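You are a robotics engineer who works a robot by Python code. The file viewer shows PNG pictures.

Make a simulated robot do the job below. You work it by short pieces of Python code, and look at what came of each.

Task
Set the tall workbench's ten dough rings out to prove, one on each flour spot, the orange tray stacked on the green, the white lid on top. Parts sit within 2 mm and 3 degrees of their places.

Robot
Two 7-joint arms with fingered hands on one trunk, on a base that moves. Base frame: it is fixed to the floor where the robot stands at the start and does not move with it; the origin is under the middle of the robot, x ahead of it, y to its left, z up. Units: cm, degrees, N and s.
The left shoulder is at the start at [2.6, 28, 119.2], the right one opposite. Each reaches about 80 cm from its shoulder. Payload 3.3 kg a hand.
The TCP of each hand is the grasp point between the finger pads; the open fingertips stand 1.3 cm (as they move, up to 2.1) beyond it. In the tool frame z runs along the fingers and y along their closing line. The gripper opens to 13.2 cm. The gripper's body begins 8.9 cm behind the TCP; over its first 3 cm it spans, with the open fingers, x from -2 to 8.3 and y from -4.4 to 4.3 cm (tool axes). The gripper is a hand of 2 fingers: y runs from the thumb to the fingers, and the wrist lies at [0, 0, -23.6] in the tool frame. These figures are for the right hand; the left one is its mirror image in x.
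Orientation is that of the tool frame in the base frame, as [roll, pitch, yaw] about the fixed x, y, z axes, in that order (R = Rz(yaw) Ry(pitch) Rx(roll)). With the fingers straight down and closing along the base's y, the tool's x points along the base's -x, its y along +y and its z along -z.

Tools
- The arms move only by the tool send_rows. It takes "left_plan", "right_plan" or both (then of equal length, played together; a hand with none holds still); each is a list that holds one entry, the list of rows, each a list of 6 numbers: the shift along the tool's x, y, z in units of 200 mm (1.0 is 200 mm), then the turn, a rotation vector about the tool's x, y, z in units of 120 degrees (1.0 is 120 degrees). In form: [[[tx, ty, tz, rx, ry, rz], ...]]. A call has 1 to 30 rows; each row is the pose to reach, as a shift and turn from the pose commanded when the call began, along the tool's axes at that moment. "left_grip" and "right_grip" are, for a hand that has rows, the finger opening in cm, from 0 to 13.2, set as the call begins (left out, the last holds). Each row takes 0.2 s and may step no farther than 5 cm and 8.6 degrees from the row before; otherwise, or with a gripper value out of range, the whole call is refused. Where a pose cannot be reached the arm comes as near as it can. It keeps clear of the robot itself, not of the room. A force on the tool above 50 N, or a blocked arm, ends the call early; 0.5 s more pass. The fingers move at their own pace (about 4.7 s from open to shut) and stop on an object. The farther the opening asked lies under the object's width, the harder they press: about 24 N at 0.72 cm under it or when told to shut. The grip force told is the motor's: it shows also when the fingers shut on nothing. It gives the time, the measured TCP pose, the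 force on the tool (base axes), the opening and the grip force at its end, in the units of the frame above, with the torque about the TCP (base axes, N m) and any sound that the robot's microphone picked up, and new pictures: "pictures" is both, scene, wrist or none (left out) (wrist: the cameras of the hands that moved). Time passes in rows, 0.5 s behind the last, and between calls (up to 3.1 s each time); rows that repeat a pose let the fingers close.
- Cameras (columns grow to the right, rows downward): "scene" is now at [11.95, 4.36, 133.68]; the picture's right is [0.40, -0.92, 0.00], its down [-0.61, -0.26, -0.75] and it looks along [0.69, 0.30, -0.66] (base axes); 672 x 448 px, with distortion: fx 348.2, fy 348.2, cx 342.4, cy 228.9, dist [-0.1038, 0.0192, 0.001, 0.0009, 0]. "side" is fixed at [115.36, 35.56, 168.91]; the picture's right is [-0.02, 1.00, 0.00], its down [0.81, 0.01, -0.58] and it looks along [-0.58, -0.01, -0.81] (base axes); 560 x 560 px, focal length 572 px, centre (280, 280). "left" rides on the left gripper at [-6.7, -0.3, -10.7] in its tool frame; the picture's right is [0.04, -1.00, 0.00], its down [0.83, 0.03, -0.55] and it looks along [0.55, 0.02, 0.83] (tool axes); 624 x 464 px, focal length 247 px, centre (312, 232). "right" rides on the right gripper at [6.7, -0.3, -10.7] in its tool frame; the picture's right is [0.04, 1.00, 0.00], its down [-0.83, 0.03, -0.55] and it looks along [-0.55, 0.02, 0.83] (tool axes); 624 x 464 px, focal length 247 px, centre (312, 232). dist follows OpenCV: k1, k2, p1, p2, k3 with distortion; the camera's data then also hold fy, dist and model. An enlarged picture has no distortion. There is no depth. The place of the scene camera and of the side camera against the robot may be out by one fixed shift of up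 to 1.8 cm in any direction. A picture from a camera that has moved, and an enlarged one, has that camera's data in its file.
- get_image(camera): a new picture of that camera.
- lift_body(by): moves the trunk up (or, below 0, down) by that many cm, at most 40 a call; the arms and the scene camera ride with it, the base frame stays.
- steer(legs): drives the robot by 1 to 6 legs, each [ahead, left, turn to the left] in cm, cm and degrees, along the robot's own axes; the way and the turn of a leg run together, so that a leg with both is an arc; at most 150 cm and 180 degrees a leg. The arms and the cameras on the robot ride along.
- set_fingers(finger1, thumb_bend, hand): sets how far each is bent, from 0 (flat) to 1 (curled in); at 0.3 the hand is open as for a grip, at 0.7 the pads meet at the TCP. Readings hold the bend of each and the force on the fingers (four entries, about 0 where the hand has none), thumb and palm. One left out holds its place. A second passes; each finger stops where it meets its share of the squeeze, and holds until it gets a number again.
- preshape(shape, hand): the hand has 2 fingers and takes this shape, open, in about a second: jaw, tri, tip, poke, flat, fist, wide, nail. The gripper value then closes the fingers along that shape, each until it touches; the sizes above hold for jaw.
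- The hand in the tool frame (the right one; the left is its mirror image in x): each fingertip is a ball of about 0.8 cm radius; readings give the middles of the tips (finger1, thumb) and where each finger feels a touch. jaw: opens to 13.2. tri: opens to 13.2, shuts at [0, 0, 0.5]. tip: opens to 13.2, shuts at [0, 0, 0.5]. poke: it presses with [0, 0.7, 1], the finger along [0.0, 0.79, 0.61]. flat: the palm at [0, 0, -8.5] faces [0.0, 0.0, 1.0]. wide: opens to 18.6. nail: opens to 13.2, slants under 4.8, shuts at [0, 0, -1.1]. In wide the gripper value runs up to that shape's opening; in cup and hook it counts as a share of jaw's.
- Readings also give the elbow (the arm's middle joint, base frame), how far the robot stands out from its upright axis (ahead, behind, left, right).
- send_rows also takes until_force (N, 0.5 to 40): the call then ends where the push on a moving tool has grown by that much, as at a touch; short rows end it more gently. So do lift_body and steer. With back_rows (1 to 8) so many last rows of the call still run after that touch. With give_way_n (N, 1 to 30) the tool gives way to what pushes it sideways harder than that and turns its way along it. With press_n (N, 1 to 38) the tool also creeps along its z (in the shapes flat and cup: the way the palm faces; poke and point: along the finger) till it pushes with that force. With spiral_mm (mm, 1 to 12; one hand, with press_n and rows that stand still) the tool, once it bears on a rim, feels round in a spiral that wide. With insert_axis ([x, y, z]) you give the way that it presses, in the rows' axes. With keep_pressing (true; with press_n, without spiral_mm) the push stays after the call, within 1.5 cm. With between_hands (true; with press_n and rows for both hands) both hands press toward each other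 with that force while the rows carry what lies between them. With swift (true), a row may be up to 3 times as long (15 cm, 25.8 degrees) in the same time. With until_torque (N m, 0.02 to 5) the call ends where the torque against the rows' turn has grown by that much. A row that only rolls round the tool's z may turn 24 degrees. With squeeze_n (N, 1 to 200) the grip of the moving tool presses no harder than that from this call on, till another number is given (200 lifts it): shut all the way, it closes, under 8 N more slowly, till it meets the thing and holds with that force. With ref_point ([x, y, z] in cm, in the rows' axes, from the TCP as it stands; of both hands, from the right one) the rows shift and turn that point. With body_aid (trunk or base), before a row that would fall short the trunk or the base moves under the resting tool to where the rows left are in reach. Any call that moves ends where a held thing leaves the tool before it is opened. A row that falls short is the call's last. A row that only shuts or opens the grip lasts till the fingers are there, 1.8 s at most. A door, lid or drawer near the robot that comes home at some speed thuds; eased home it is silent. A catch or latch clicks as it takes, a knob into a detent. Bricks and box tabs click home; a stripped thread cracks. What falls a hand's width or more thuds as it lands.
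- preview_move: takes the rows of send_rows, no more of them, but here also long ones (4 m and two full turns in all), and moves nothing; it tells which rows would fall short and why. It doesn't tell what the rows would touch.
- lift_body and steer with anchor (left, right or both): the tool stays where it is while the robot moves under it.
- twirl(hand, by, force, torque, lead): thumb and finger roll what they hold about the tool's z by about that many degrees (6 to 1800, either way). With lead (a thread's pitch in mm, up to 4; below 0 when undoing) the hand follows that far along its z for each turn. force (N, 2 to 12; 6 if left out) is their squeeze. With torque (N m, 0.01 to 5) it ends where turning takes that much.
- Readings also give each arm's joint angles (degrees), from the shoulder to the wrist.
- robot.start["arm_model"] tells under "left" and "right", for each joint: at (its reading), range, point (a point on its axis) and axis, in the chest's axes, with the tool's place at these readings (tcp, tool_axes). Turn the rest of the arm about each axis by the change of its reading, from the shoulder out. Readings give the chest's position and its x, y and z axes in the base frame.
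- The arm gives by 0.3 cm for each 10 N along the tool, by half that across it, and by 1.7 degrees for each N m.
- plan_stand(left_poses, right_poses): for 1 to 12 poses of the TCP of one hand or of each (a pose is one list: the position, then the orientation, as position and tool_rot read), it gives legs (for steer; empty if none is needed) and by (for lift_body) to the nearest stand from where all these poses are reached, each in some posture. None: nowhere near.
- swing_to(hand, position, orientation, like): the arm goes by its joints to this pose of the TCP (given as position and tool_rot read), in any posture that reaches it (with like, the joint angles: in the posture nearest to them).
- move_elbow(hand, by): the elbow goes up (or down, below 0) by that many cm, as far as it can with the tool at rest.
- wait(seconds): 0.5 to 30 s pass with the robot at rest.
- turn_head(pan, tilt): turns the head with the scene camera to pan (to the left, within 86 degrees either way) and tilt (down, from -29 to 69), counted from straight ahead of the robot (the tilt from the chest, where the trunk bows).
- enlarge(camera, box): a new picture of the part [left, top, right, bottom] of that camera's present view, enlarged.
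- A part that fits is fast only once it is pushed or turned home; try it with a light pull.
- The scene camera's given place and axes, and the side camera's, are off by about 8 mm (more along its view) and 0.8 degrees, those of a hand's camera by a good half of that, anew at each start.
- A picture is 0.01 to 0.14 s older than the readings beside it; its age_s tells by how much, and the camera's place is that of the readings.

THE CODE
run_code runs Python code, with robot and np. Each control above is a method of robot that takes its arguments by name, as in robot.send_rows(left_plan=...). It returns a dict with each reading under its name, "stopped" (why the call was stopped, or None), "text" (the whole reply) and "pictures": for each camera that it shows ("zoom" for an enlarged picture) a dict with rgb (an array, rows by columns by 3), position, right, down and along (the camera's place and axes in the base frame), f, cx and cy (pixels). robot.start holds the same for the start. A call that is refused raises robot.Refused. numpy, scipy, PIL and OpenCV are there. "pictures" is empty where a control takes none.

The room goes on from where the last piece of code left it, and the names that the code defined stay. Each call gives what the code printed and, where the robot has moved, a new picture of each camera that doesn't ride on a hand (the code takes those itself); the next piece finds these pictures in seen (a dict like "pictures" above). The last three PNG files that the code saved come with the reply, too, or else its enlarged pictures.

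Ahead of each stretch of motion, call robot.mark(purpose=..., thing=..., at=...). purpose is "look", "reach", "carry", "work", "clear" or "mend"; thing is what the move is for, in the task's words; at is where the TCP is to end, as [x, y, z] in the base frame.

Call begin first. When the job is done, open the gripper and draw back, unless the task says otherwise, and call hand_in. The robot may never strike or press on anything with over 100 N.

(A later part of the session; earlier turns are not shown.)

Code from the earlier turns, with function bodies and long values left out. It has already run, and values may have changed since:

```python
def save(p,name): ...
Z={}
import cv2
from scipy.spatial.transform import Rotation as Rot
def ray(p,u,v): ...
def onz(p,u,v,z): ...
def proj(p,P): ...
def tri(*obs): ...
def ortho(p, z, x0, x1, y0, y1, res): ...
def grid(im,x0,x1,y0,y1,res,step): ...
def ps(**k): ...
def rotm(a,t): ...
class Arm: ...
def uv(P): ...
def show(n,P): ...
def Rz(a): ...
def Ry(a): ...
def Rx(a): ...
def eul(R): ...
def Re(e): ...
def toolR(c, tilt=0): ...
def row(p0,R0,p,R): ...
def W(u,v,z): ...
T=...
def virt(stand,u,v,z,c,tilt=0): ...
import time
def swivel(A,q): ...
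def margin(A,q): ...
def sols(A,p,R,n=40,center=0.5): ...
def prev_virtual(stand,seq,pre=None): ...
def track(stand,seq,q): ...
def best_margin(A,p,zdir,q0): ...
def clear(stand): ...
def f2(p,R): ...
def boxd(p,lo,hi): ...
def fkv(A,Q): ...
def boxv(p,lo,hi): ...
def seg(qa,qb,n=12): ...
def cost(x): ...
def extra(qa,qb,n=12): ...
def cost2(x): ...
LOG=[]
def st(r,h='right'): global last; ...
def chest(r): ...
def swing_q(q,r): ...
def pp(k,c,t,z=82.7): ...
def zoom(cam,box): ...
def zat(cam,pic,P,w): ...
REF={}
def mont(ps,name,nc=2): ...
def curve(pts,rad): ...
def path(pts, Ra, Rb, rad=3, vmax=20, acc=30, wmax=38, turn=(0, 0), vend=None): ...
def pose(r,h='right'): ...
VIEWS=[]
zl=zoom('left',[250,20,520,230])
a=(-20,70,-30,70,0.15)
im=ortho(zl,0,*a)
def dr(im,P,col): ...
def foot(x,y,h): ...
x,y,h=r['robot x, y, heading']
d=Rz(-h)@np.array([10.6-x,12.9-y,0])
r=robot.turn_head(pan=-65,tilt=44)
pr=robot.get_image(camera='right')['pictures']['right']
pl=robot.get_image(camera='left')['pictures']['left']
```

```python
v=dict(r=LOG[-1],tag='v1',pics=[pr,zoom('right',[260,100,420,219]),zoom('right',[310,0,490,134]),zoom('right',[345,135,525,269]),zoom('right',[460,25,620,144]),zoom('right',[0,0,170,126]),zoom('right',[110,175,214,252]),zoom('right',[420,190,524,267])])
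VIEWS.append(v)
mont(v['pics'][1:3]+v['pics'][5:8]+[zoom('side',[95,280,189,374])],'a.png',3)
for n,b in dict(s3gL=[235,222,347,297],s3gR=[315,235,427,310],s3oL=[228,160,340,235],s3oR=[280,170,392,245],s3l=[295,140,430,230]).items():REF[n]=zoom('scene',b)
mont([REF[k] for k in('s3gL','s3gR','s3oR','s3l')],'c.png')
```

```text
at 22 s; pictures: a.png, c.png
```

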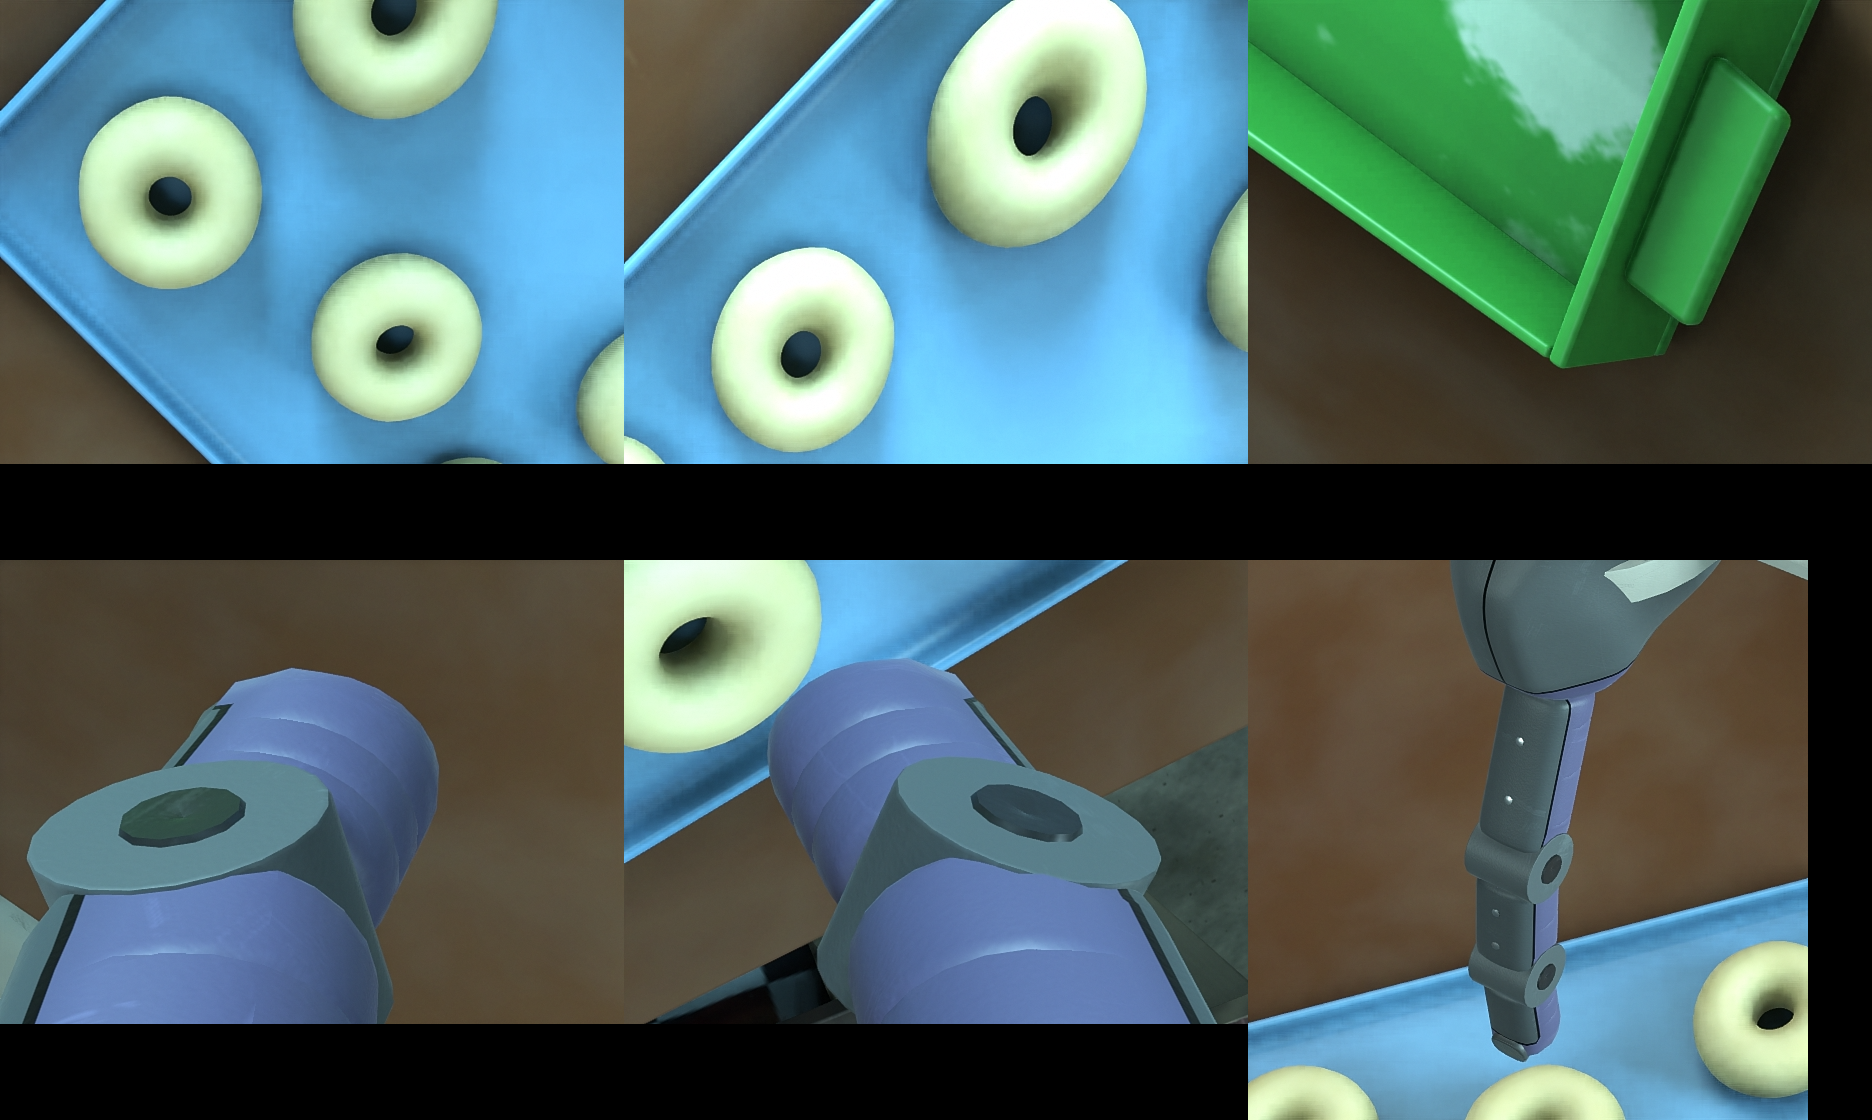

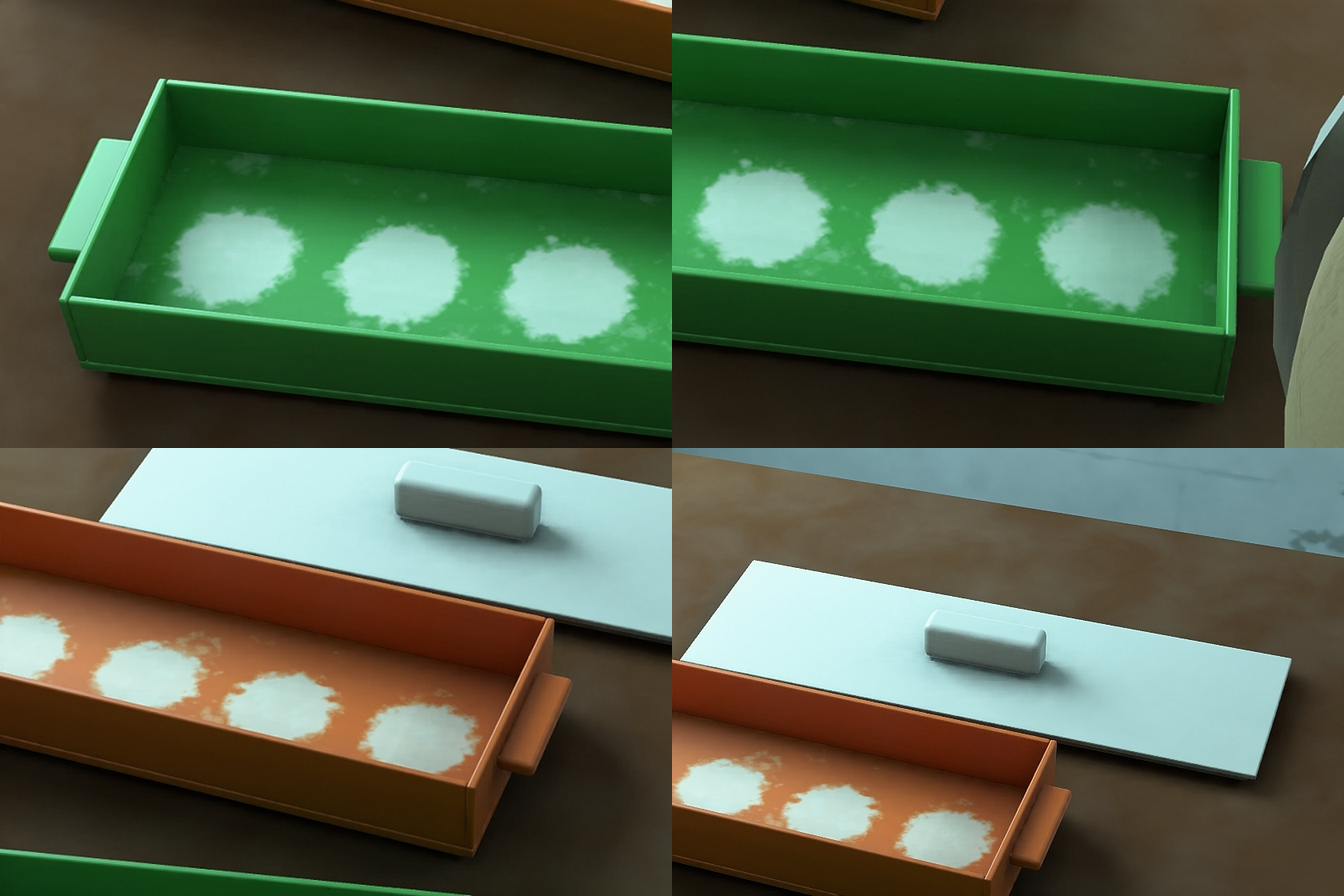

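```python
src=r'''
from scipy.ndimage import map_coordinates, gaussian_filter1d
def par(n,m,sg):
    m=np.atleast_1d(np.array(m,float));PAR[n]=dict(x=m.copy(),m=m.copy(),s=np.broadcast_to(np.array(sg,float),m.shape).copy())
def X(n):return PAR[n]['x']
def ex(v):
    a=np.linalg.norm(v);return np.eye(3) if a<1e-12 else rotm(v/a,np.radians(a))
def reg(p,cam,view=None,r=None,sg=None):
    p['cam']=cam;p['view']=view
    p['R']=Rot.from_matrix(np.stack([p['right'],p['down'],p['along']],1)).as_matrix()
    if view and view not in PAR:
        par(view,np.zeros(6),sg or [.05]*3+[.08]*3)
        VREF[view]=pose(r) if r is not None else (np.array(p['position']),np.eye(3))
    return p
def campose(p):
    c=X('cam_'+p['cam']);o=p['position']+p['R']@c[:3];R=p['R']@ex(c[3:])
    if p['view']:
        v=X(p['view']);E=ex(v[3:]);t=VREF[p['view']][0];o=t+E@(o-t)+v[:3];R=E@R
    return o,R
def toolpose(view):
    v=X(view);t,R=VREF[view];return t+v[:3],ex(v[3:])@R
def cal(p):
    o,R=campose(p);q=dict(p);q.update(position=o,right=R[:,0],down=R[:,1],along=R[:,2]);return q
def objpose(n,hv=None):
    O=OBJ[n];x=X(n)
    if O.get('parent')=='hand':
        t,R=toolpose(hv);return t+R@x[:3],R@O['R0']@ex(x[3:6])
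    if O['kind']=='ring':
        if O.get('parent'):
            t,R=objpose(O['parent'],hv);return t+R@np.r_[x,-X('floor')[0]+X('ring')[1]*X('ring')[2]],R
        return np.r_[x,X('zr')],np.eye(3)
    if len(x)==3:return np.r_[x[:2],X('z'+O['kind'])],Rz(x[2])
    return x[:3],Rz(x[5])@ex(np.r_[x[3:5],0])
def deps(n,hv=None):
    O=OBJ[n];d=[n,O['kind']]
    if O.get('parent')=='hand':d+=[hv]
    elif O.get('parent'):d+=deps(O['parent'],hv)+['floor']
    elif O['kind']=='ring':d+=['zr']
    elif len(X(n))==3:d+=['z'+O['kind']]
    return d
def hsvof(c):return cv2.cvtColor((c/255).astype(np.float32),cv2.COLOR_RGB2HSV)
def cls(c,k):
    h=hsvof(c);H,S,Vv=h[...,0],h[...,1],h[...,2]
    if k=='ring':return ((H>40)&(H<125)&(S<0.5)&(Vv>0.3)&(c[...,0]>c[...,2]-4))|(c.min(-1)>245)
    if k=='green':return (H>100)&(H<160)&(S>0.3)&(Vv>0.1)
    if k=='orange':return (H>8)&(H<42)&(((S>0.68)&(Vv>0.2))|((S>0.3)&(Vv>0.75))|((S>0.6)&(Vv>0.55)))
    if k=='lid':return (S<0.35)&(Vv>0.3)&(c[...,2]>=c[...,0]-6)
    if k=='tip':return (H>218)&(H<270)&(S>0.2)
BEV=0.08
EDG=[(ax,a,b) for ax in range(3) for a in(1,-1) for b in(1,-1)]
def boxpts(kind,e,f):
    L,Wd,H=X(kind)[:3];h=np.array([L-BEV,Wd-BEV,H/2-BEV]);ax=e[:,0];P=np.zeros((len(e),3));i=np.arange(len(e))
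    P[i,ax]=f;P[i,(ax+1)%3]=e[:,1];P[i,(ax+2)%3]=e[:,2];out=P.copy();out[i,ax]=0
    return P*h-[0,0,H/2],np.eye(3)[ax],out
def samples(n,p,hv=None):
    O=OBJ[n];t,R=objpose(n,hv);o,Rc=campose(p);ol=R.T@(o-t)
    if O['kind']=='ring':
        Rm,rr,k=X('ring');a=np.linspace(0,2*np.pi,72,endpoint=False);rad=np.stack([np.cos(a),np.sin(a),0*a],1);tg=np.stack([-np.sin(a),np.cos(a),0*a],1)
        nn=np.cross(tg,Rm*rad-ol/[1,1,k]);nn/=np.linalg.norm(nn,axis=1)[:,None];nn*=np.sign((nn*rad).sum(1))[:,None]
        P=(Rm*rad+rr*nn)*[1,1,k];N=nn/[1,1,k];meta=a[:,None]
    elif O['kind']=='tip':
        d=-ol/np.linalg.norm(ol);e1=np.cross(d,[0,1,0]);e1/=np.linalg.norm(e1);e2=np.cross(d,e1);a=np.linspace(0,2*np.pi,72,endpoint=False)
        rr=X('tip')[0];sn=rr/np.linalg.norm(ol)
        N=(np.cos(a)[:,None]*e1+np.sin(a)[:,None]*e2)*np.sqrt(1-sn*sn)-sn*d;ok=(N[:,2]>0.0)&(N[:,1]*O['inner']>-0.2)
        N=N[ok];P=rr*N;meta=a[ok,None]
    else:
        L,Wd,H=X(O['kind'])[:3];es=[];fs=[]
        for e in EDG:
            ln=[L,Wd,H/2][e[0]]
            if ln<0.5:continue
            f=np.arange(-ln+0.3,ln-0.29,0.3)/ln
            if O['kind']=='tray' and e[0]==1:f=f[np.abs(f)>0.5]
            es+=[e]*len(f);fs+=list(f)
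        e=np.array(es);f=np.array(fs);P,tg,out=boxpts(O['kind'],e,f)
        N=np.cross(tg,P-ol);N/=np.linalg.norm(N,axis=1)[:,None];N*=np.sign((N*out).sum(1))[:,None]
        ok=((N*out)>=-1e-9).all(1);P=(P+BEV*N)[ok];N=N[ok];meta=np.c_[e,f][ok]
    Pc=(P@R.T+t-o)@Rc;Nc=N@R.T@Rc;ok=Pc[:,2]>1
    uvp=Pc[:,:2]/Pc[:,2:]*p['f']+[p['cx'],p['cy']];n2=Nc[:,:2]/np.linalg.norm(Nc[:,:2],axis=1)[:,None]
    Hh,Ww=p['rgb'].shape[:2];ok&=(uvp[:,0]>3)&(uvp[:,0]<Ww-3)&(uvp[:,1]>3)&(uvp[:,1]<Hh-3)
    return uvp[ok],n2[ok],meta[ok],Pc[ok,2]
def detect(n,p,hv=None,win=0.3,w=1.0,minn=8):
    uvp,n2,meta,dep=samples(n,p,hv)
    if len(uvp)<minn:return None
    wp=max(3,win*p['f']/np.median(dep));ss=np.arange(-wp-4,wp+4.01,0.5)
    xy=uvp[:,None,:]+ss[None,:,None]*n2[:,None,:]-0.5;Hh,Ww=p['rgb'].shape[:2]
    im=np.asarray(p['rgb'],np.float32);c=np.stack([map_coordinates(im[...,k],[xy[...,1],xy[...,0]],order=1,mode='nearest') for k in range(3)],-1)
    m=cls(c,OBJ[n]['col']);g=np.linalg.norm(gaussian_filter1d(c,1.4,axis=1,order=1),axis=2)
    keep=[];so=[]
    for i in range(len(uvp)):
        js=[j for j in np.nonzero(m[i,:-1]&~m[i,1:])[0] if 6<=j<len(ss)-7 and m[i,j-4:j].all() and not m[i,j+1:j+6].any()]
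        if not js:continue
        j=min(js,key=lambda j:abs(ss[j]));j=j-3+np.argmax(g[i,j-3:j+5])
        a,b,cc=g[i,j-1:j+2]
        if b<3 or b<a or b<cc:continue
        x=ss[j]+0.5*0.5*(a-cc)/(a-2*b+cc-1e-9);q=uvp[i]+x*n2[i]
        if 2<q[0]<Ww-2 and 2<q[1]<Hh-2:keep.append(i);so.append(x)
    if len(keep)<minn:return None
    q=uvp[keep]+np.array(so)[:,None]*n2[keep];d=np.c_[(q-[p['cx'],p['cy']])/p['f'],np.ones(len(q))]
    sg=np.hypot(0.012 if OBJ[n]['kind']!='tip' else 0.03,0.4*dep[keep]/p['f'])
    return dict(n=n,p=p,hv=hv,uv=q,d=d/np.linalg.norm(d,axis=1)[:,None],meta=meta[keep],sg=sg,w=w*min(1,np.sqrt(10/len(q))),type='edge')
def resid(G):
    n=G['n'];O=OBJ[n];t,R=objpose(n,G['hv']);o,Rc=campose(G['p']);ol=R.T@(o-t);d=G['d']@Rc.T@R
    if G['type']=='spot':
        P=ol+d*((-X('floor')[0]-ol[2])/d[:,2])[:,None];return (P[:,:2]-X(G['sp'])).ravel()
    if G['type']=='pt':
        v=G['fn']()-ol;c=v-d*(v*d).sum(1)[:,None];return c.ravel()
    if O['kind']=='ring':
        Rm,rr,k=X('ring');ol=ol/[1,1,k];d=d/[1,1,k];d/=np.linalg.norm(d,axis=1)[:,None];a=G['meta'][:,0].copy()
        for it in range(3):
            C=Rm*np.stack([np.cos(a),np.sin(a),0*a],1);tg=Rm*np.stack([-np.sin(a),np.cos(a),0*a],1);v=C-ol;v-=d*(v*d).sum(1)[:,None]
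            if it==2:break
            tp=tg-d*(tg*d).sum(1)[:,None];a-=np.clip((v*tg).sum(1)/np.maximum((tp*tp).sum(1)-(v*C).sum(1),0.3),-.3,.3)
        return np.linalg.norm(v,axis=1)-rr
    if O['kind']=='tip':return np.linalg.norm(np.cross(d,ol),axis=1)-X('tip')[0]
    P,tg,out=boxpts(O['kind'],G['meta'][:,:3].astype(int),G['meta'][:,3]);N=np.cross(tg,d);N/=np.linalg.norm(N,axis=1)[:,None];N*=np.sign((N*out).sum(1))[:,None]
    return ((ol-P)*N).sum(1)-BEV
def gdeps(G):
    d=deps(G['n'],G['hv'])+['cam_'+G['p']['cam']]+([G['p']['view']] if G['p']['view'] else [])+G.get('extra',[])
    return list(dict.fromkeys(d))
def solve(Gs,free=None,it=5,c=2.0):
    names=[n for n in dict.fromkeys(sum([gdeps(G) for G in Gs],[])) if free is None or n in free];ix={};k=0
    for n in names:ix[n]=np.arange(k,k+len(X(n)));k+=len(X(n))
    for _ in range(it):
        H=np.zeros((k,k));b=np.zeros(k)
        for n in names:
            H[ix[n],ix[n]]+=1/PAR[n]['s']**2;b[ix[n]]-=(X(n)-PAR[n]['m'])/PAR[n]['s']**2
        for G in Gs:
            ds=[n for n in gdeps(G) if n in ix]
            if not ds:continue
            r0=resid(G);w=G['w']/G['sg']/np.sqrt(1+(r0/G['sg']/c)**2);J=[]
            for n in ds:
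                x=X(n)
                for j in range(len(x)):
                    x[j]+=1e-4;J.append((resid(G)-r0)*1e4);x[j]-=1e-4
            J=np.array(J).T*w[:,None];I=np.concatenate([ix[n] for n in ds]);H[np.ix_(I,I)]+=J.T@J;b[I]-=J.T@(r0*w)
        dx=np.linalg.solve(H,b)
        for n in names:PAR[n]['x']+=dx[ix[n]]
        if np.abs(dx).max()<2e-3:break
    sd=np.sqrt(np.diag(np.linalg.inv(H)))
    for n in names:PAR[n]['sd']=sd[ix[n]]
def rep(*ns):
    for n in ns:print(n,np.array2string(X(n),precision=3),'+-',np.array2string(PAR[n].get('sd',np.zeros(1)),precision=3))
def overlay(p,ns,hv=None,Gs=()):
    im=np.asarray(p['rgb']).astype(np.uint8).copy()
    for n in ns:
        for q in samples(n,p,hv)[0]:cv2.circle(im,(int(q[0]),int(q[1])),1,(255,0,0),-1)
    for G in Gs:
        if G['p'] is p:
            for q in G['uv']:cv2.circle(im,(int(q[0]),int(q[1])),1,(0,0,255),-1)
    return im
'''
PAR={};OBJ={};VREF={}
exec(src)
par('cam_side',np.zeros(6),[1.2,1.2,1.5,.8,.8,.8]);par('cam_scene',np.zeros(6),[1.2,1.2,1.5,.8,.8,.8]);par('cam_right',np.zeros(6),[.4,.4,.5,.45,.45,.45])
par('ring',[1.4,0.9,1.0],[.3,.3,.2]);par('zr',81.3,2);par('tray',[14.7,4.8,3.5],1);par('ztray',84.2,2);par('lid',[14.7,4.8,0.3],[1,1,.2]);par('zlid',81.2,2);par('floor',3.1,1);par('tip',0.8,0.05)
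for k,p in REF.items():
    if k[0]!='s':reg(p,'side')
    else:reg(p,'scene','vs'+(k[1] if k[1] in '23' else '1'),sg=[.2]*3+[.3]*3)
for k in 'gob':reg(Z[k],'side')
for i,v in enumerate(VIEWS):
    for p in v['pics']:reg(p,'right','v%d'%i,v['r'],sg=[.3,.3,.05,.08,.08,.3] if i==0 else None)
RP=dict(nl=(339,94),nm=(240,148),nr=(135,149),l2=(355,184),r2=(147,242),l3=(383,279),r3=(161,343),fl=(407,383),fm=(285,374),fr=(183,457))
for k,px in RP.items():OBJ[k]=dict(kind='ring',col='ring');par(k,onz(Z['b'],*px,81.3)[:2],5)
OBJ['G']=dict(kind='tray',col='green');par('G',[54,44.8,113],5)
OBJ['O']=dict(kind='tray',col='orange');par('O',[66,59.5,100.5],5)
OBJ['L']=dict(kind='lid',col='lid');par('L',[81.3,54.3,103],5)
def ptG(n,p,px,fn=lambda:np.zeros(3),sg=0.1):
    d=np.array([[(px[0]-p['cx'])/p['f'],(px[1]-p['cy'])/p['f'],1]]);return dict(n=n,p=p,hv=None,uv=np.array([px]),d=d/np.linalg.norm(d),fn=fn,sg=np.full(3,sg),w=1,type='pt')
def cor(kind,a,b,c=0):return lambda:X(kind)*[a,b,-c]
G0=[ptG(k,Z['b'],px) for k,px in RP.items()]
G0+=[ptG(k,VIEWS[0]['pics'][0],px) for k,px in dict(nl=(330,40),nm=(398,95),nr=(414,166),r2=(480,118),r3=(561,60)).items()]
G0+=[ptG(k,VIEWS[1]['pics'][0],px) for k,px in dict(nl=(303.5,149.5),nm=(362,186.5),nr=(379,236),r2=(431,202),r3=(492,162),fr=(569,108),fm=(511,71),l3=(429,35),l2=(362,101)).items()]
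# tray frame: x along +v, y toward the robot
G0+=[ptG('G',Z['g'],px,cor('tray',*c)) for px,c in [((35,289),(-1,1)),((452,150),(1,1)),((526,257),(1,-1)),((95,408),(-1,-1)),((93,440),(-1,-1,1))]]
G0+=[ptG('G',VIEWS[1]['pics'][5],(305,365),cor('tray',-1,1)),ptG('G',VIEWS[1]['pics'][5],(417,354),cor('tray',-1,1,1))]
G0+=[ptG('O',Z['o'],px,cor('tray',*c)) for px,c in [((106,141),(-1,1)),((465,80),(1,1)),((517,182),(1,-1)),((139,251),(-1,-1))]]
G0+=[ptG('L',Z['o'],px,cor('lid',*c)) for px,c in [((37,345),(-1,1)),((419,267),(1,1)),((474,389),(1,-1)),((71,477),(-1,-1))]]
G0+=[ptG('G',REF['s3gL'],(60,302),cor('tray',1,1)),ptG('G',REF['s3gL'],(160,79),cor('tray',1,-1)),ptG('G',REF['s3gR'],(567,89),cor('tray',-1,-1)),ptG('G',REF['s3gR'],(563,336),cor('tray',-1,1)),
     ptG('L',REF['s3l'],(81,112),cor('lid',1,-1)),ptG('L',REF['s3l'],(619,210),cor('lid',-1,-1)),ptG('O',REF['s3oR'],(554,171),cor('tray',-1,-1))]
G0+=[ptG('G',REF['sgL'],(51,298),cor('tray',1,1)),ptG('G',REF['sgL'],(147,125),cor('tray',1,-1)),ptG('G',REF['sgR'],(523,124),cor('tray',-1,-1)),ptG('G',REF['sgR'],(506,305),cor('tray',-1,1)),
     ptG('L',REF['sl'],(556,152),cor('lid',-1,-1)),ptG('nl',REF['sb'],(138,289)),ptG('nr',REF['sb'],(510,313)),ptG('r3',REF['sb'],(469,97))]
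solve(G0,it=15,c=20)
rep('cam_side','cam_right','cam_scene','v0','zr','ztray','zlid','tray','lid','G','O','L','nl');print(np.round([np.linalg.norm(resid(G)) for G in G0],2))
```

```text
cam_side [0.38  0.124 0.627 0.618 0.291 0.306] +- [0.629 0.65  0.886 0.328 0.328 0.295]
cam_right [ 0.254  0.186  0.139  0.034  0.203 -0.108] +- [0.356 0.358 0.416 0.366 0.307 0.311]
cam_scene [-1.233 -0.061  0.477 -0.012 -1.106  0.005] +- [0.555 0.576 0.719 0.355 0.362 0.311]
v0 [-0.153  0.067 -0.002  0.002  0.005  0.077] +- [0.107 0.12  0.049 0.08  0.079 0.244]
zr [81.915] +- [0.493]
ztray [84.551] +- [0.484]
zlid [81.409] +- [0.531]
tray [14.587  4.731  3.504] +- [0.16  0.057 0.169]
lid [14.574  4.768  0.3  ] +- [0.168 0.075 0.2  ]
G [ 52.863  45.706 113.035] +- [0.44  0.454 0.361]
O [ 65.321  60.701 101.622] +- [0.449 0.546 0.39 ]
L [ 80.283  55.236 102.554] +- [0.449 0.521 0.375]
nl [68.048 19.192] +- [0.383 0.403]
[0.06 0.06 0.07 0.05 0.   0.02 0.02 0.   0.01 0.   0.01 0.04 0.01 0.01 0.04 0.05 0.03 0.09 0.01 0.03 0.01 0.01 0.02 0.05 0.05 0.01 0.06 0.15 0.03
 0.03 0.06 0.04 0.05 0.05 0.04 0.   0.02 0.03 0.03 0.04 0.03 0.04 0.05 0.02 0.04 0.03 0.02 0.03 0.02 0.04 0.01 0.03 0.03 0.02]
at 22 s; pictures: none, as the robot has not moved
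```

```python
RINGS=list(RP)
JOBS=[]   # (object, picture, hand view, weight)
def addtips(view,r,pics,w=1):
    for j,nm in enumerate('ft'):
        n='%s_%s'%(nm,view);OBJ[n]=dict(kind='tip',col='tip',parent='hand',R0=np.eye(3),inner=-1 if j==0 else 1);par(n,list(r['right_fingertips'][j])+[0,0,0],[.04]*3+[1e-3]*3)
        for p in pics:JOBS.append((n,p,view,w))
for p in list(REF.values())+[Z['b']]+VIEWS[0]['pics']+VIEWS[1]['pics']:
    for n in RINGS+['G','O','L']:JOBS.append((n,p,None,0.5 if p['cam']=='scene' else 1))
def run(jobs,win):
    return [G for G in (detect(n,p,hv,win,w) for n,p,hv,w in jobs) if G is not None]
t0=time.time()
GS=run(JOBS,0.3);solve(GS,c=5);GS=run(JOBS,0.12);solve(GS)
rep('cam_side','cam_right','zr','ztray','zlid','ring','tray','lid','G','O','L','nl')
addtips('v1',VIEWS[1]['r'],VIEWS[1]['pics'][6:8])
GT=run(JOBS[-4:],0.6);solve(GS+GT,c=5);GT=run(JOBS[-4:],0.2);solve(GS+GT)
rep('cam_side','cam_right','zr','ztray','zlid','ring','tray','lid','G','O','L','nl','tip','f_v1','t_v1');print(time.time()-t0,len(GS))
for kind in('ring','tray','lid','tip'):
    print(kind,[(G['n'],G['p']['cam'][:2],round(float(np.median(np.abs(resid(G)))),3)) for G in GS+GT if OBJ[G['n']]['kind']==kind][:40])
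P1=VIEWS[1]['pics']
mont([overlay(p,RINGS+['G','O','L']+(['f_v1','t_v1'] if p['cam']=='right' else []),'v1',GS+GT) for p in [P1[1],P1[6],P1[7],REF['gR'],REF['oL'],REF['b2']]],'a.png',3)
```

```text
cam_side [ 0.126 -0.302  3.124  0.418  0.307  0.468] +- [0.454 0.381 0.769 0.072 0.181 0.24 ]
cam_right [ 0.103  0.229  0.112  0.231  0.134 -0.142] +- [0.352 0.349 0.411 0.097 0.176 0.251]
zr [82.727] +- [0.45]
ztray [85.196] +- [0.441]
zlid [82.123] +- [0.455]
ring [2.109 0.142 3.315] +- [0.021 0.01  0.156]
tray [14.171  4.654  3.301] +- [0.124 0.041 0.033]
lid [14.201  4.703 -0.029] +- [0.125 0.042 0.028]
G [ 53.353  45.142 112.9  ] +- [0.385 0.402 0.297]
O [ 65.402  59.652 101.581] +- [0.398 0.464 0.296]
L [ 79.938  54.316 102.408] +- [0.405 0.445 0.296]
nl [68.002 19.447] +- [0.357 0.37 ]
cam_side [ 0.074 -0.319  3.279  0.418  0.309  0.469] +- [0.31  0.156 0.756 0.071 0.181 0.24 ]
cam_right [ 0.033  0.241  0.247  0.229  0.134 -0.141] +- [0.189 0.071 0.335 0.097 0.175 0.25 ]
zr [82.623] +- [0.356]
ztray [85.093] +- [0.346]
zlid [82.02] +- [0.361]
ring [2.107 0.143 3.306] +- [0.021 0.01  0.156]
tray [14.169  4.654  3.301] +- [0.123 0.04  0.032]
lid [14.2    4.702 -0.029] +- [0.124 0.041 0.028]
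G [ 53.258  45.09  112.899] +- [0.294 0.207 0.296]
O [ 65.305  59.597 101.58 ] +- [0.303 0.321 0.295]
L [ 79.839  54.262 102.407] +- [0.298 0.294 0.295]
nl [67.904 19.398] +- [0.234 0.111]
tip [0.84] +- [0.039]
f_v1 [-0.05  7.38  0.45  0.    0.    0.  ] +- [0.]
t_v1 [-0.009 -7.409  0.509  0.     0.     0.   ] +- [0.04  0.04  0.04  0.001 0.001 0.001]
5.727720737457275 108
ring [('nm', 'si', 0.015), ('nr', 'si', 0.017), ('r2', 'si', 0.016), ('nl', 'si', 0.015), ('nm', 'si', 0.009), ('l2', 'si', 0.013), ('l3', 'si', 0.006), ('r3', 'si', 0.009), ('fm', 'si', 0.01), ('fr', 'si', 0.008), ('l3', 'si', 0.009), ('fl', 'si', 0.008), ('fm', 'si', 0.009), ('nl', 'sc', 0.023), ('nm', 'sc', 0.021), ('nr', 'sc', 0.018), ('l2', 'sc', 0.019), ('r2', 'sc', 0.019), ('l3', 'sc', 0.02), ('r3', 'sc', 0.022), ('fl', 'sc', 0.043), ('fm', 'sc', 0.024), ('fr', 'sc', 0.018), ('nl', 'si', 0.014), ('nm', 'si', 0.011), ('nr', 'si', 0.014), ('l2', 'si', 0.007), ('r2', 'si', 0.012), ('l3', 'si', 0.008), ('r3', 'si', 0.009), ('fl', 'si', 0.008), ('fm', 'si', 0.008), ('fr', 'si', 0.006), ('nl', 'ri', 0.014), ('nm', 'ri', 0.014), ('nr', 'ri', 0.016), ('l2', 'ri', 0.007), ('r2', 'ri', 0.01), ('r3', 'ri', 0.017), ('nl', 'ri', 0.008)]
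tray [('G', 'si', 0.003), ('G', 'si', 0.002), ('G', 'si', 0.002), ('O', 'si', 0.002), ('O', 'si', 0.002), ('G', 'si', 0.001), ('O', 'si', 0.002), ('O', 'si', 0.002), ('G', 'sc', 0.015), ('O', 'sc', 0.012), ('G', 'sc', 0.009), ('O', 'sc', 0.012), ('O', 'sc', 0.004), ('G', 'sc', 0.03), ('O', 'sc', 0.008), ('G', 'sc', 0.004), ('O', 'sc', 0.013), ('O', 'sc', 0.081), ('G', 'sc', 0.011), ('O', 'sc', 0.024), ('G', 'sc', 0.007), ('O', 'sc', 0.015), ('G', 'sc', 0.006), ('O', 'sc', 0.007), ('O', 'sc', 0.057), ('G', 'ri', 0.005), ('G', 'ri', 0.004)]
lid [('L', 'si', 0.002), ('L', 'si', 0.003), ('L', 'si', 0.002), ('L', 'si', 0.001), ('L', 'sc', 0.012), ('L', 'sc', 0.009), ('L', 'sc', 0.008), ('L', 'sc', 0.003), ('L', 'sc', 0.006), ('L', 'sc', 0.009)]
tip [('t_v1', 'ri', 0.012)]
at 22 s; pictures: a.png
```

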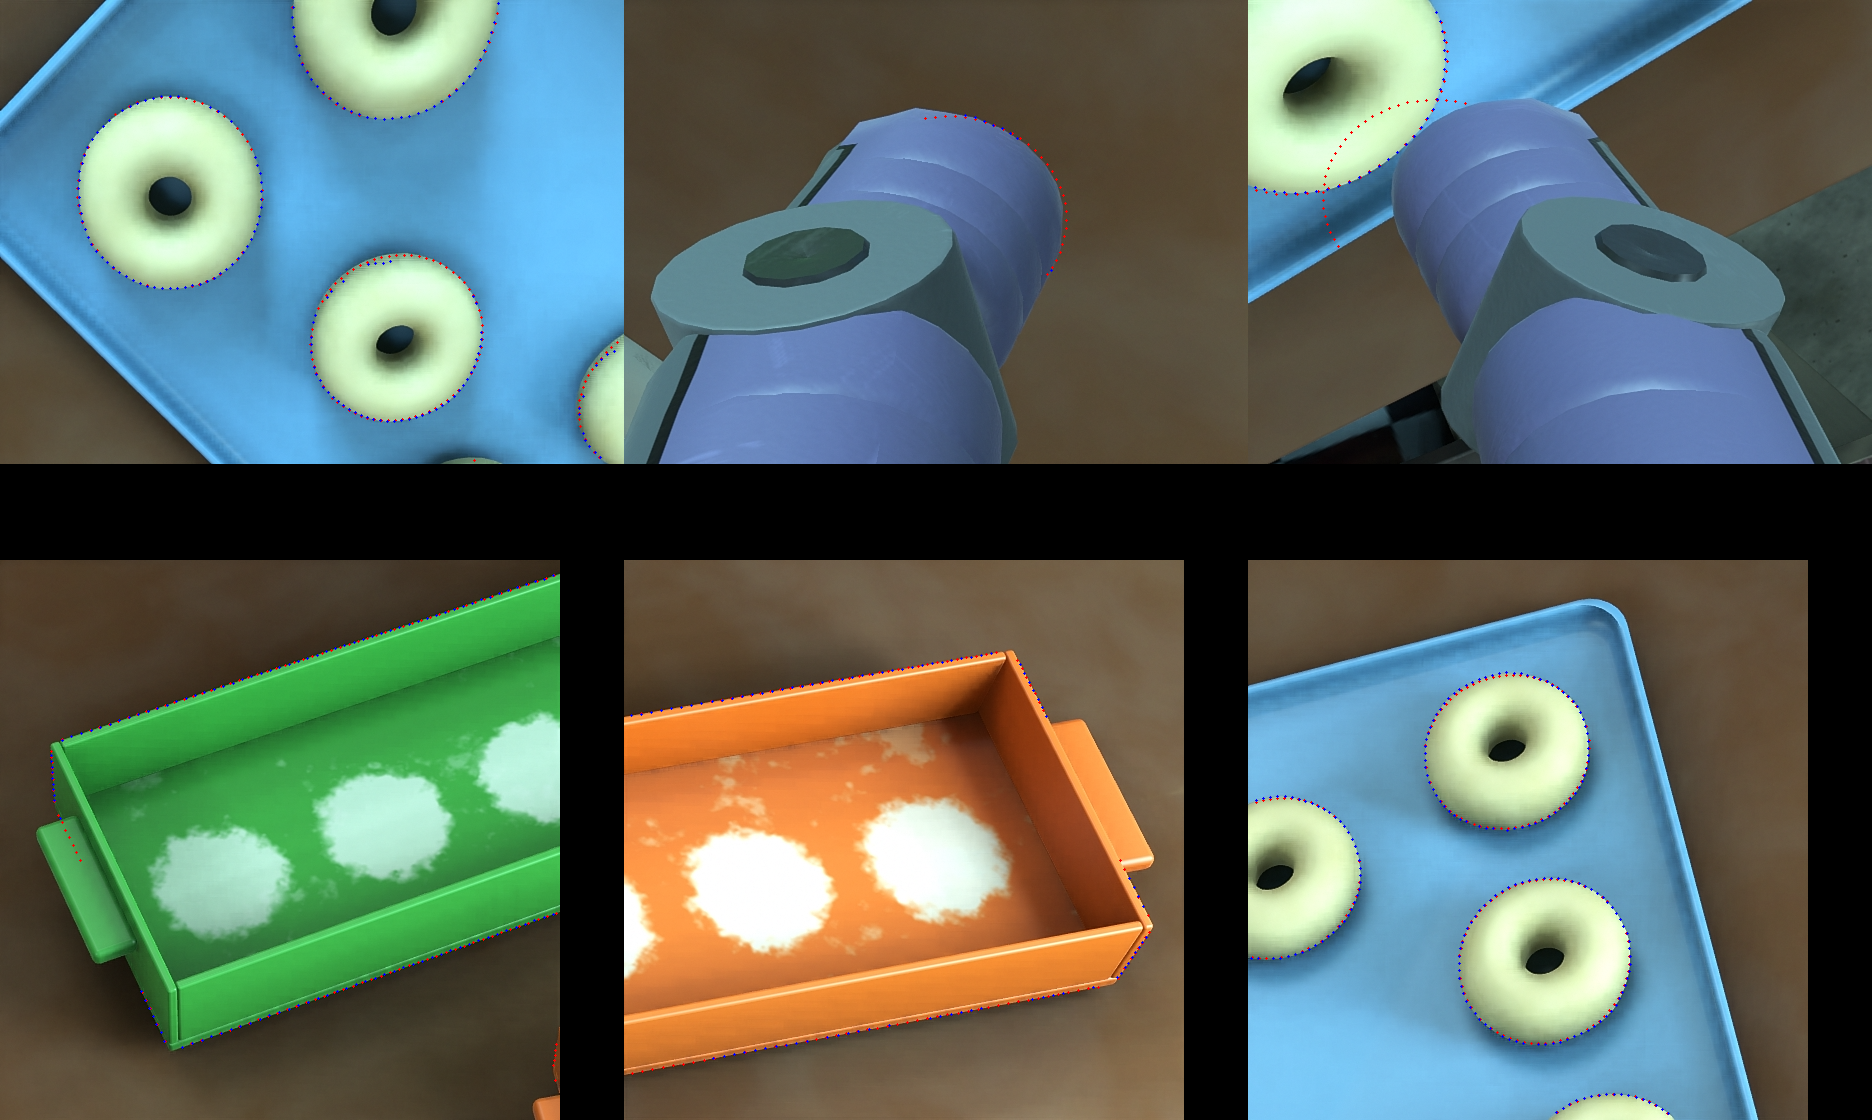

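```python
src=src.replace("return np.linalg.norm(v,axis=1)-rr","nv=np.linalg.norm(v,axis=1);return (nv-rr)/np.linalg.norm(v/nv[:,None]/[1,1,k],axis=1)")
src=src.replace("def resid(G):","def resid(G):\n    D=np.linalg.norm(campose(G['p'])[0]-objpose(G['n'],G['hv'])[0]);return resid0(G)*G.setdefault('D',D)/D\ndef resid0(G):")
exec(src)
par('ring',[1.4,0.9,1.0],[.3,.01,.2]);par('lid',[14.7,4.8,0.3],[1,1,.03]);par('tip',0.82,0.03)
solve(G0,it=15,c=20)
GS=run(JOBS[:-4],0.3);solve(GS,c=5);GS=run(JOBS[:-4],0.12);solve(GS)
rep('cam_side','cam_right','zr','ztray','zlid','ring','tray','lid','G','O','L','nl')
GT=run(JOBS[-4:],1.0);solve(GS+GT,c=20);GT=run(JOBS[-4:],0.2);solve(GS+GT)
rep('cam_side','cam_right','zr','ztray','zlid','ring','tray','lid','G','O','L','nl','tip','f_v1','t_v1')
for kind in('ring','tray','lid','tip'):
    print(kind,[(G['n'],G['p']['cam'][:2],round(float(np.median(resid(G))),3)) for G in GS+GT if OBJ[G['n']]['kind']==kind][:70])
mont([overlay(p,RINGS+['G','O','L']+(['f_v1','t_v1'] if p['cam']=='right' else []),'v1',GS+GT) for p in [P1[1],P1[6],P1[7],REF['sb'],REF['s3l'],REF['b2']]],'a.png',3)
```

```text
cam_side [ 0.453 -0.058  0.482  0.466  0.255  0.404] +- [0.456 0.379 0.774 0.064 0.177 0.237]
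cam_right [ 0.298  0.214  0.114  0.237  0.222 -0.186] +- [0.352 0.349 0.411 0.084 0.172 0.248]
zr [81.866] +- [0.451]
ztray [84.437] +- [0.442]
zlid [81.372] +- [0.455]
ring [1.439 0.899 1.105] +- [0.022 0.01  0.013]
tray [14.659  4.815  3.413] +- [0.124 0.041 0.033]
lid [14.654  4.825  0.193] +- [0.125 0.041 0.024]
G [ 52.927  45.727 113.002] +- [0.385 0.402 0.293]
O [ 65.379  60.753 101.667] +- [0.399 0.465 0.293]
L [ 80.436  55.236 102.5  ] +- [0.406 0.446 0.293]
nl [68.11  19.162] +- [0.357 0.37 ]
cam_side [ 0.448 -0.071  0.48   0.46   0.26   0.401] +- [0.456 0.379 0.774 0.065 0.178 0.237]
cam_right [ 0.3    0.214  0.114  0.241  0.213 -0.193] +- [0.352 0.349 0.411 0.084 0.172 0.248]
zr [81.867] +- [0.451]
ztray [84.431] +- [0.442]
zlid [81.368] +- [0.455]
ring [1.439 0.899 1.091] +- [0.022 0.01  0.013]
tray [14.661  4.816  3.413] +- [0.125 0.041 0.033]
lid [14.656  4.826  0.193] +- [0.125 0.041 0.024]
G [ 52.921  45.732 113.004] +- [0.385 0.402 0.293]
O [ 65.373  60.76  101.669] +- [0.399 0.465 0.293]
L [ 80.432  55.243 102.501] +- [0.406 0.446 0.293]
nl [68.109 19.166] +- [0.357 0.37 ]
tip [0.82] +- [0.]
f_v1 [-0.05  7.38  0.45  0.    0.    0.  ] +- [0.]
t_v1 [-0.009 -7.409  0.509  0.     0.     0.   ] +- [0.04  0.04  0.04  0.001 0.001 0.001]
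ring [('nm', 'si', 0.027), ('nr', 'si', 0.024), ('r2', 'si', 0.019), ('nl', 'si', 0.027), ('nm', 'si', 0.026), ('l2', 'si', 0.02), ('l3', 'si', 0.007), ('r3', 'si', 0.014), ('fm', 'si', 0.012), ('fr', 'si', 0.008), ('l3', 'si', 0.01), ('fl', 'si', 0.006), ('fm', 'si', 0.009), ('nl', 'sc', -0.027), ('nm', 'sc', -0.017), ('nr', 'sc', -0.018), ('l2', 'sc', -0.004), ('r2', 'sc', -0.01), ('l3', 'sc', -0.005), ('r3', 'sc', -0.012), ('fl', 'sc', -0.001), ('fm', 'sc', -0.015), ('fr', 'sc', -0.038), ('nl', 'si', 0.022), ('nm', 'si', 0.015), ('nr', 'si', 0.016), ('l2', 'si', 0.01), ('r2', 'si', 0.019), ('l3', 'si', 0.009), ('r3', 'si', 0.01), ('fl', 'si', 0.007), ('fm', 'si', 0.006), ('fr', 'si', 0.005), ('nl', 'ri', -0.005), ('nm', 'ri', -0.003), ('nr', 'ri', 0.003), ('l2', 'ri', -0.01), ('r2', 'ri', 0.002), ('r3', 'ri', -0.004), ('nl', 'ri', -0.006), ('nm', 'ri', -0.004), ('l2', 'ri', 0.004), ('nm', 'ri', -0.005), ('nr', 'ri', -0.01), ('r2', 'ri', -0.014), ('r3', 'ri', -0.012), ('nl', 'ri', -0.007), ('nm', 'ri', -0.006), ('nr', 'ri', -0.004), ('l2', 'ri', -0.013), ('r2', 'ri', -0.015), ('l3', 'ri', -0.001), ('r3', 'ri', 0.001), ('fm', 'ri', -0.007), ('fr', 'ri', 0.002), ('nl', 'ri', -0.001), ('nm', 'ri', -0.013), ('l2', 'ri', -0.004), ('r2', 'ri', -0.012), ('l2', 'ri', -0.006), ('l3', 'ri', -0.005), ('fm', 'ri', -0.054), ('nm', 'ri', -0.015), ('nr', 'ri', -0.014), ('r2', 'ri', -0.011), ('r3', 'ri', -0.022), ('fm', 'ri', -0.017), ('fr', 'ri', -0.016), ('r2', 'ri', -0.008)]
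tray [('G', 'si', 0.0), ('G', 'si', 0.002), ('G', 'si', -0.0), ('O', 'si', -0.0), ('O', 'si', -0.0), ('G', 'si', 0.001), ('O', 'si', -0.001), ('O', 'si', -0.001), ('G', 'sc', 0.007), ('O', 'sc', -0.011), ('G', 'sc', 0.008), ('O', 'sc', -0.011), ('O', 'sc', 0.0), ('G', 'sc', 0.014), ('O', 'sc', -0.015), ('G', 'sc', -0.0), ('O', 'sc', -0.016), ('O', 'sc', -0.033), ('G', 'sc', -0.006), ('O', 'sc', 0.026), ('G', 'sc', 0.008), ('O', 'sc', -0.007), ('G', 'sc', 0.001), ('O', 'sc', -0.001), ('O', 'sc', 0.011), ('G', 'ri', 0.002), ('G', 'ri', -0.002)]
lid [('L', 'si', 0.003), ('L', 'si', 0.002), ('L', 'si', 0.001), ('L', 'si', 0.001), ('L', 'si', 0.001), ('L', 'sc', -0.083), ('L', 'sc', -0.018), ('L', 'sc', -0.014), ('L', 'sc', -0.043), ('L', 'sc', -0.071), ('L', 'sc', -0.035)]
tip []
at 22 s; pictures: none, as the robot has not moved
```

```python
im=np.asarray(P1[6]['rgb'],np.float32);print(im[200,425:445],hsvof(im)[200,425:445])
for n,p,hv,w in JOBS[-4:]:
    a=samples(n,p,hv);print(n,len(a[0]),a[0][:3])
mont([overlay(p,RINGS+['G','O','L']+(['f_v1','t_v1'] if p['cam']=='right' else []),'v1',GS+GT) for p in [P1[1],P1[6],P1[7],REF['sb'],REF['s3l'],REF['b2']]],'a2.png',3)
```

```text
[[ 59.  76. 105.]
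 [ 58.  75. 104.]
 [ 60.  77. 104.]
 [ 61.  79. 104.]
 [ 61.  79. 103.]
 [ 65.  84. 107.]
 [ 63.  82. 105.]
 [ 64.  84. 105.]
 [ 72.  92. 111.]
 [ 78.  97. 115.]
 [ 77.  95. 112.]
 [ 84.  97. 109.]
 [ 76.  79.  82.]
 [ 72.  66.  57.]
 [ 78.  67.  51.]
 [ 79.  66.  49.]
 [ 81.  68.  50.]
 [ 79.  66.  49.]
 [ 81.  68.  51.]
 [ 80.  67.  49.]] [[217.83   0.44   0.41]
 [217.83   0.44   0.41]
 [216.82   0.42   0.41]
 [214.88   0.41   0.41]
 [214.29   0.41   0.4 ]
 [212.86   0.39   0.42]
 [212.86   0.4    0.41]
 [210.73   0.39   0.41]
 [209.23   0.35   0.44]
 [209.19   0.32   0.45]
 [209.14   0.31   0.44]
 [208.8    0.23   0.43]
 [210.     0.07   0.32]
 [ 36.     0.21   0.28]
 [ 35.56   0.35   0.31]
 [ 34.     0.38   0.31]
 [ 34.84   0.38   0.32]
 [ 34.     0.38   0.31]
 [ 34.     0.37   0.32]
 [ 34.84   0.39   0.31]]
f_v1 0 []
f_v1 29 [[ 53.27 249.74]
 [ 49.02 242.86]
 [ 45.45 235.69]]
t_v1 29 [[278.01 125.42]
 [287.7  124.22]
 [297.48 123.77]]
t_v1 0 []
at 22 s; pictures: none, as the robot has not moved
```

```python
src=src.replace("(H>218)&(H<270)&(S>0.2)","(H>205)&(H<270)&(S>0.2)&((H>216)|(S<0.45))");exec(src)
GT=run(JOBS[-4:],1.2);solve(GS+GT,c=30);GT=run(JOBS[-4:],0.3);solve(GS+GT)
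rep('cam_side','cam_right','zr','ztray','zlid','ring','tray','lid','G','O','L','nl','tip','f_v1','t_v1')
zt=reg(zoom('side',[95,280,189,374]),'side')
mont([overlay(p,['f_v1','t_v1'],'v1',GS+GT) for p in [P1[6],P1[7],zt]],'a.png',3)
```

```text
cam_side [ 0.433 -0.227  0.849  0.46   0.266  0.409] +- [0.31  0.143 0.748 0.065 0.177 0.237]
cam_right [ 0.024  0.236  0.308  0.241  0.206 -0.185] +- [0.177 0.067 0.313 0.084 0.172 0.247]
zr [81.741] +- [0.341]
ztray [84.303] +- [0.33]
zlid [81.242] +- [0.346]
ring [1.437 0.899 1.09 ] +- [0.022 0.01  0.013]
tray [14.647  4.811  3.409] +- [0.123 0.041 0.033]
lid [14.642  4.821  0.193] +- [0.124 0.041 0.024]
G [ 52.641  45.714 112.993] +- [0.286 0.205 0.293]
O [ 65.084  60.726 101.659] +- [0.295 0.32  0.292]
L [ 80.127  55.211 102.491] +- [0.289 0.293 0.292]
nl [67.809 19.171] +- [0.22  0.104]
tip [0.853] +- [0.025]
f_v1 [-0.044  7.357  0.467 -0.    -0.     0.   ] +- [0.038 0.04  0.039 0.001 0.001 0.001]
t_v1 [-0.009 -7.406  0.509 -0.    -0.     0.   ] +- [0.04  0.04  0.04  0.001 0.001 0.001]
at 22 s; pictures: a.png
```

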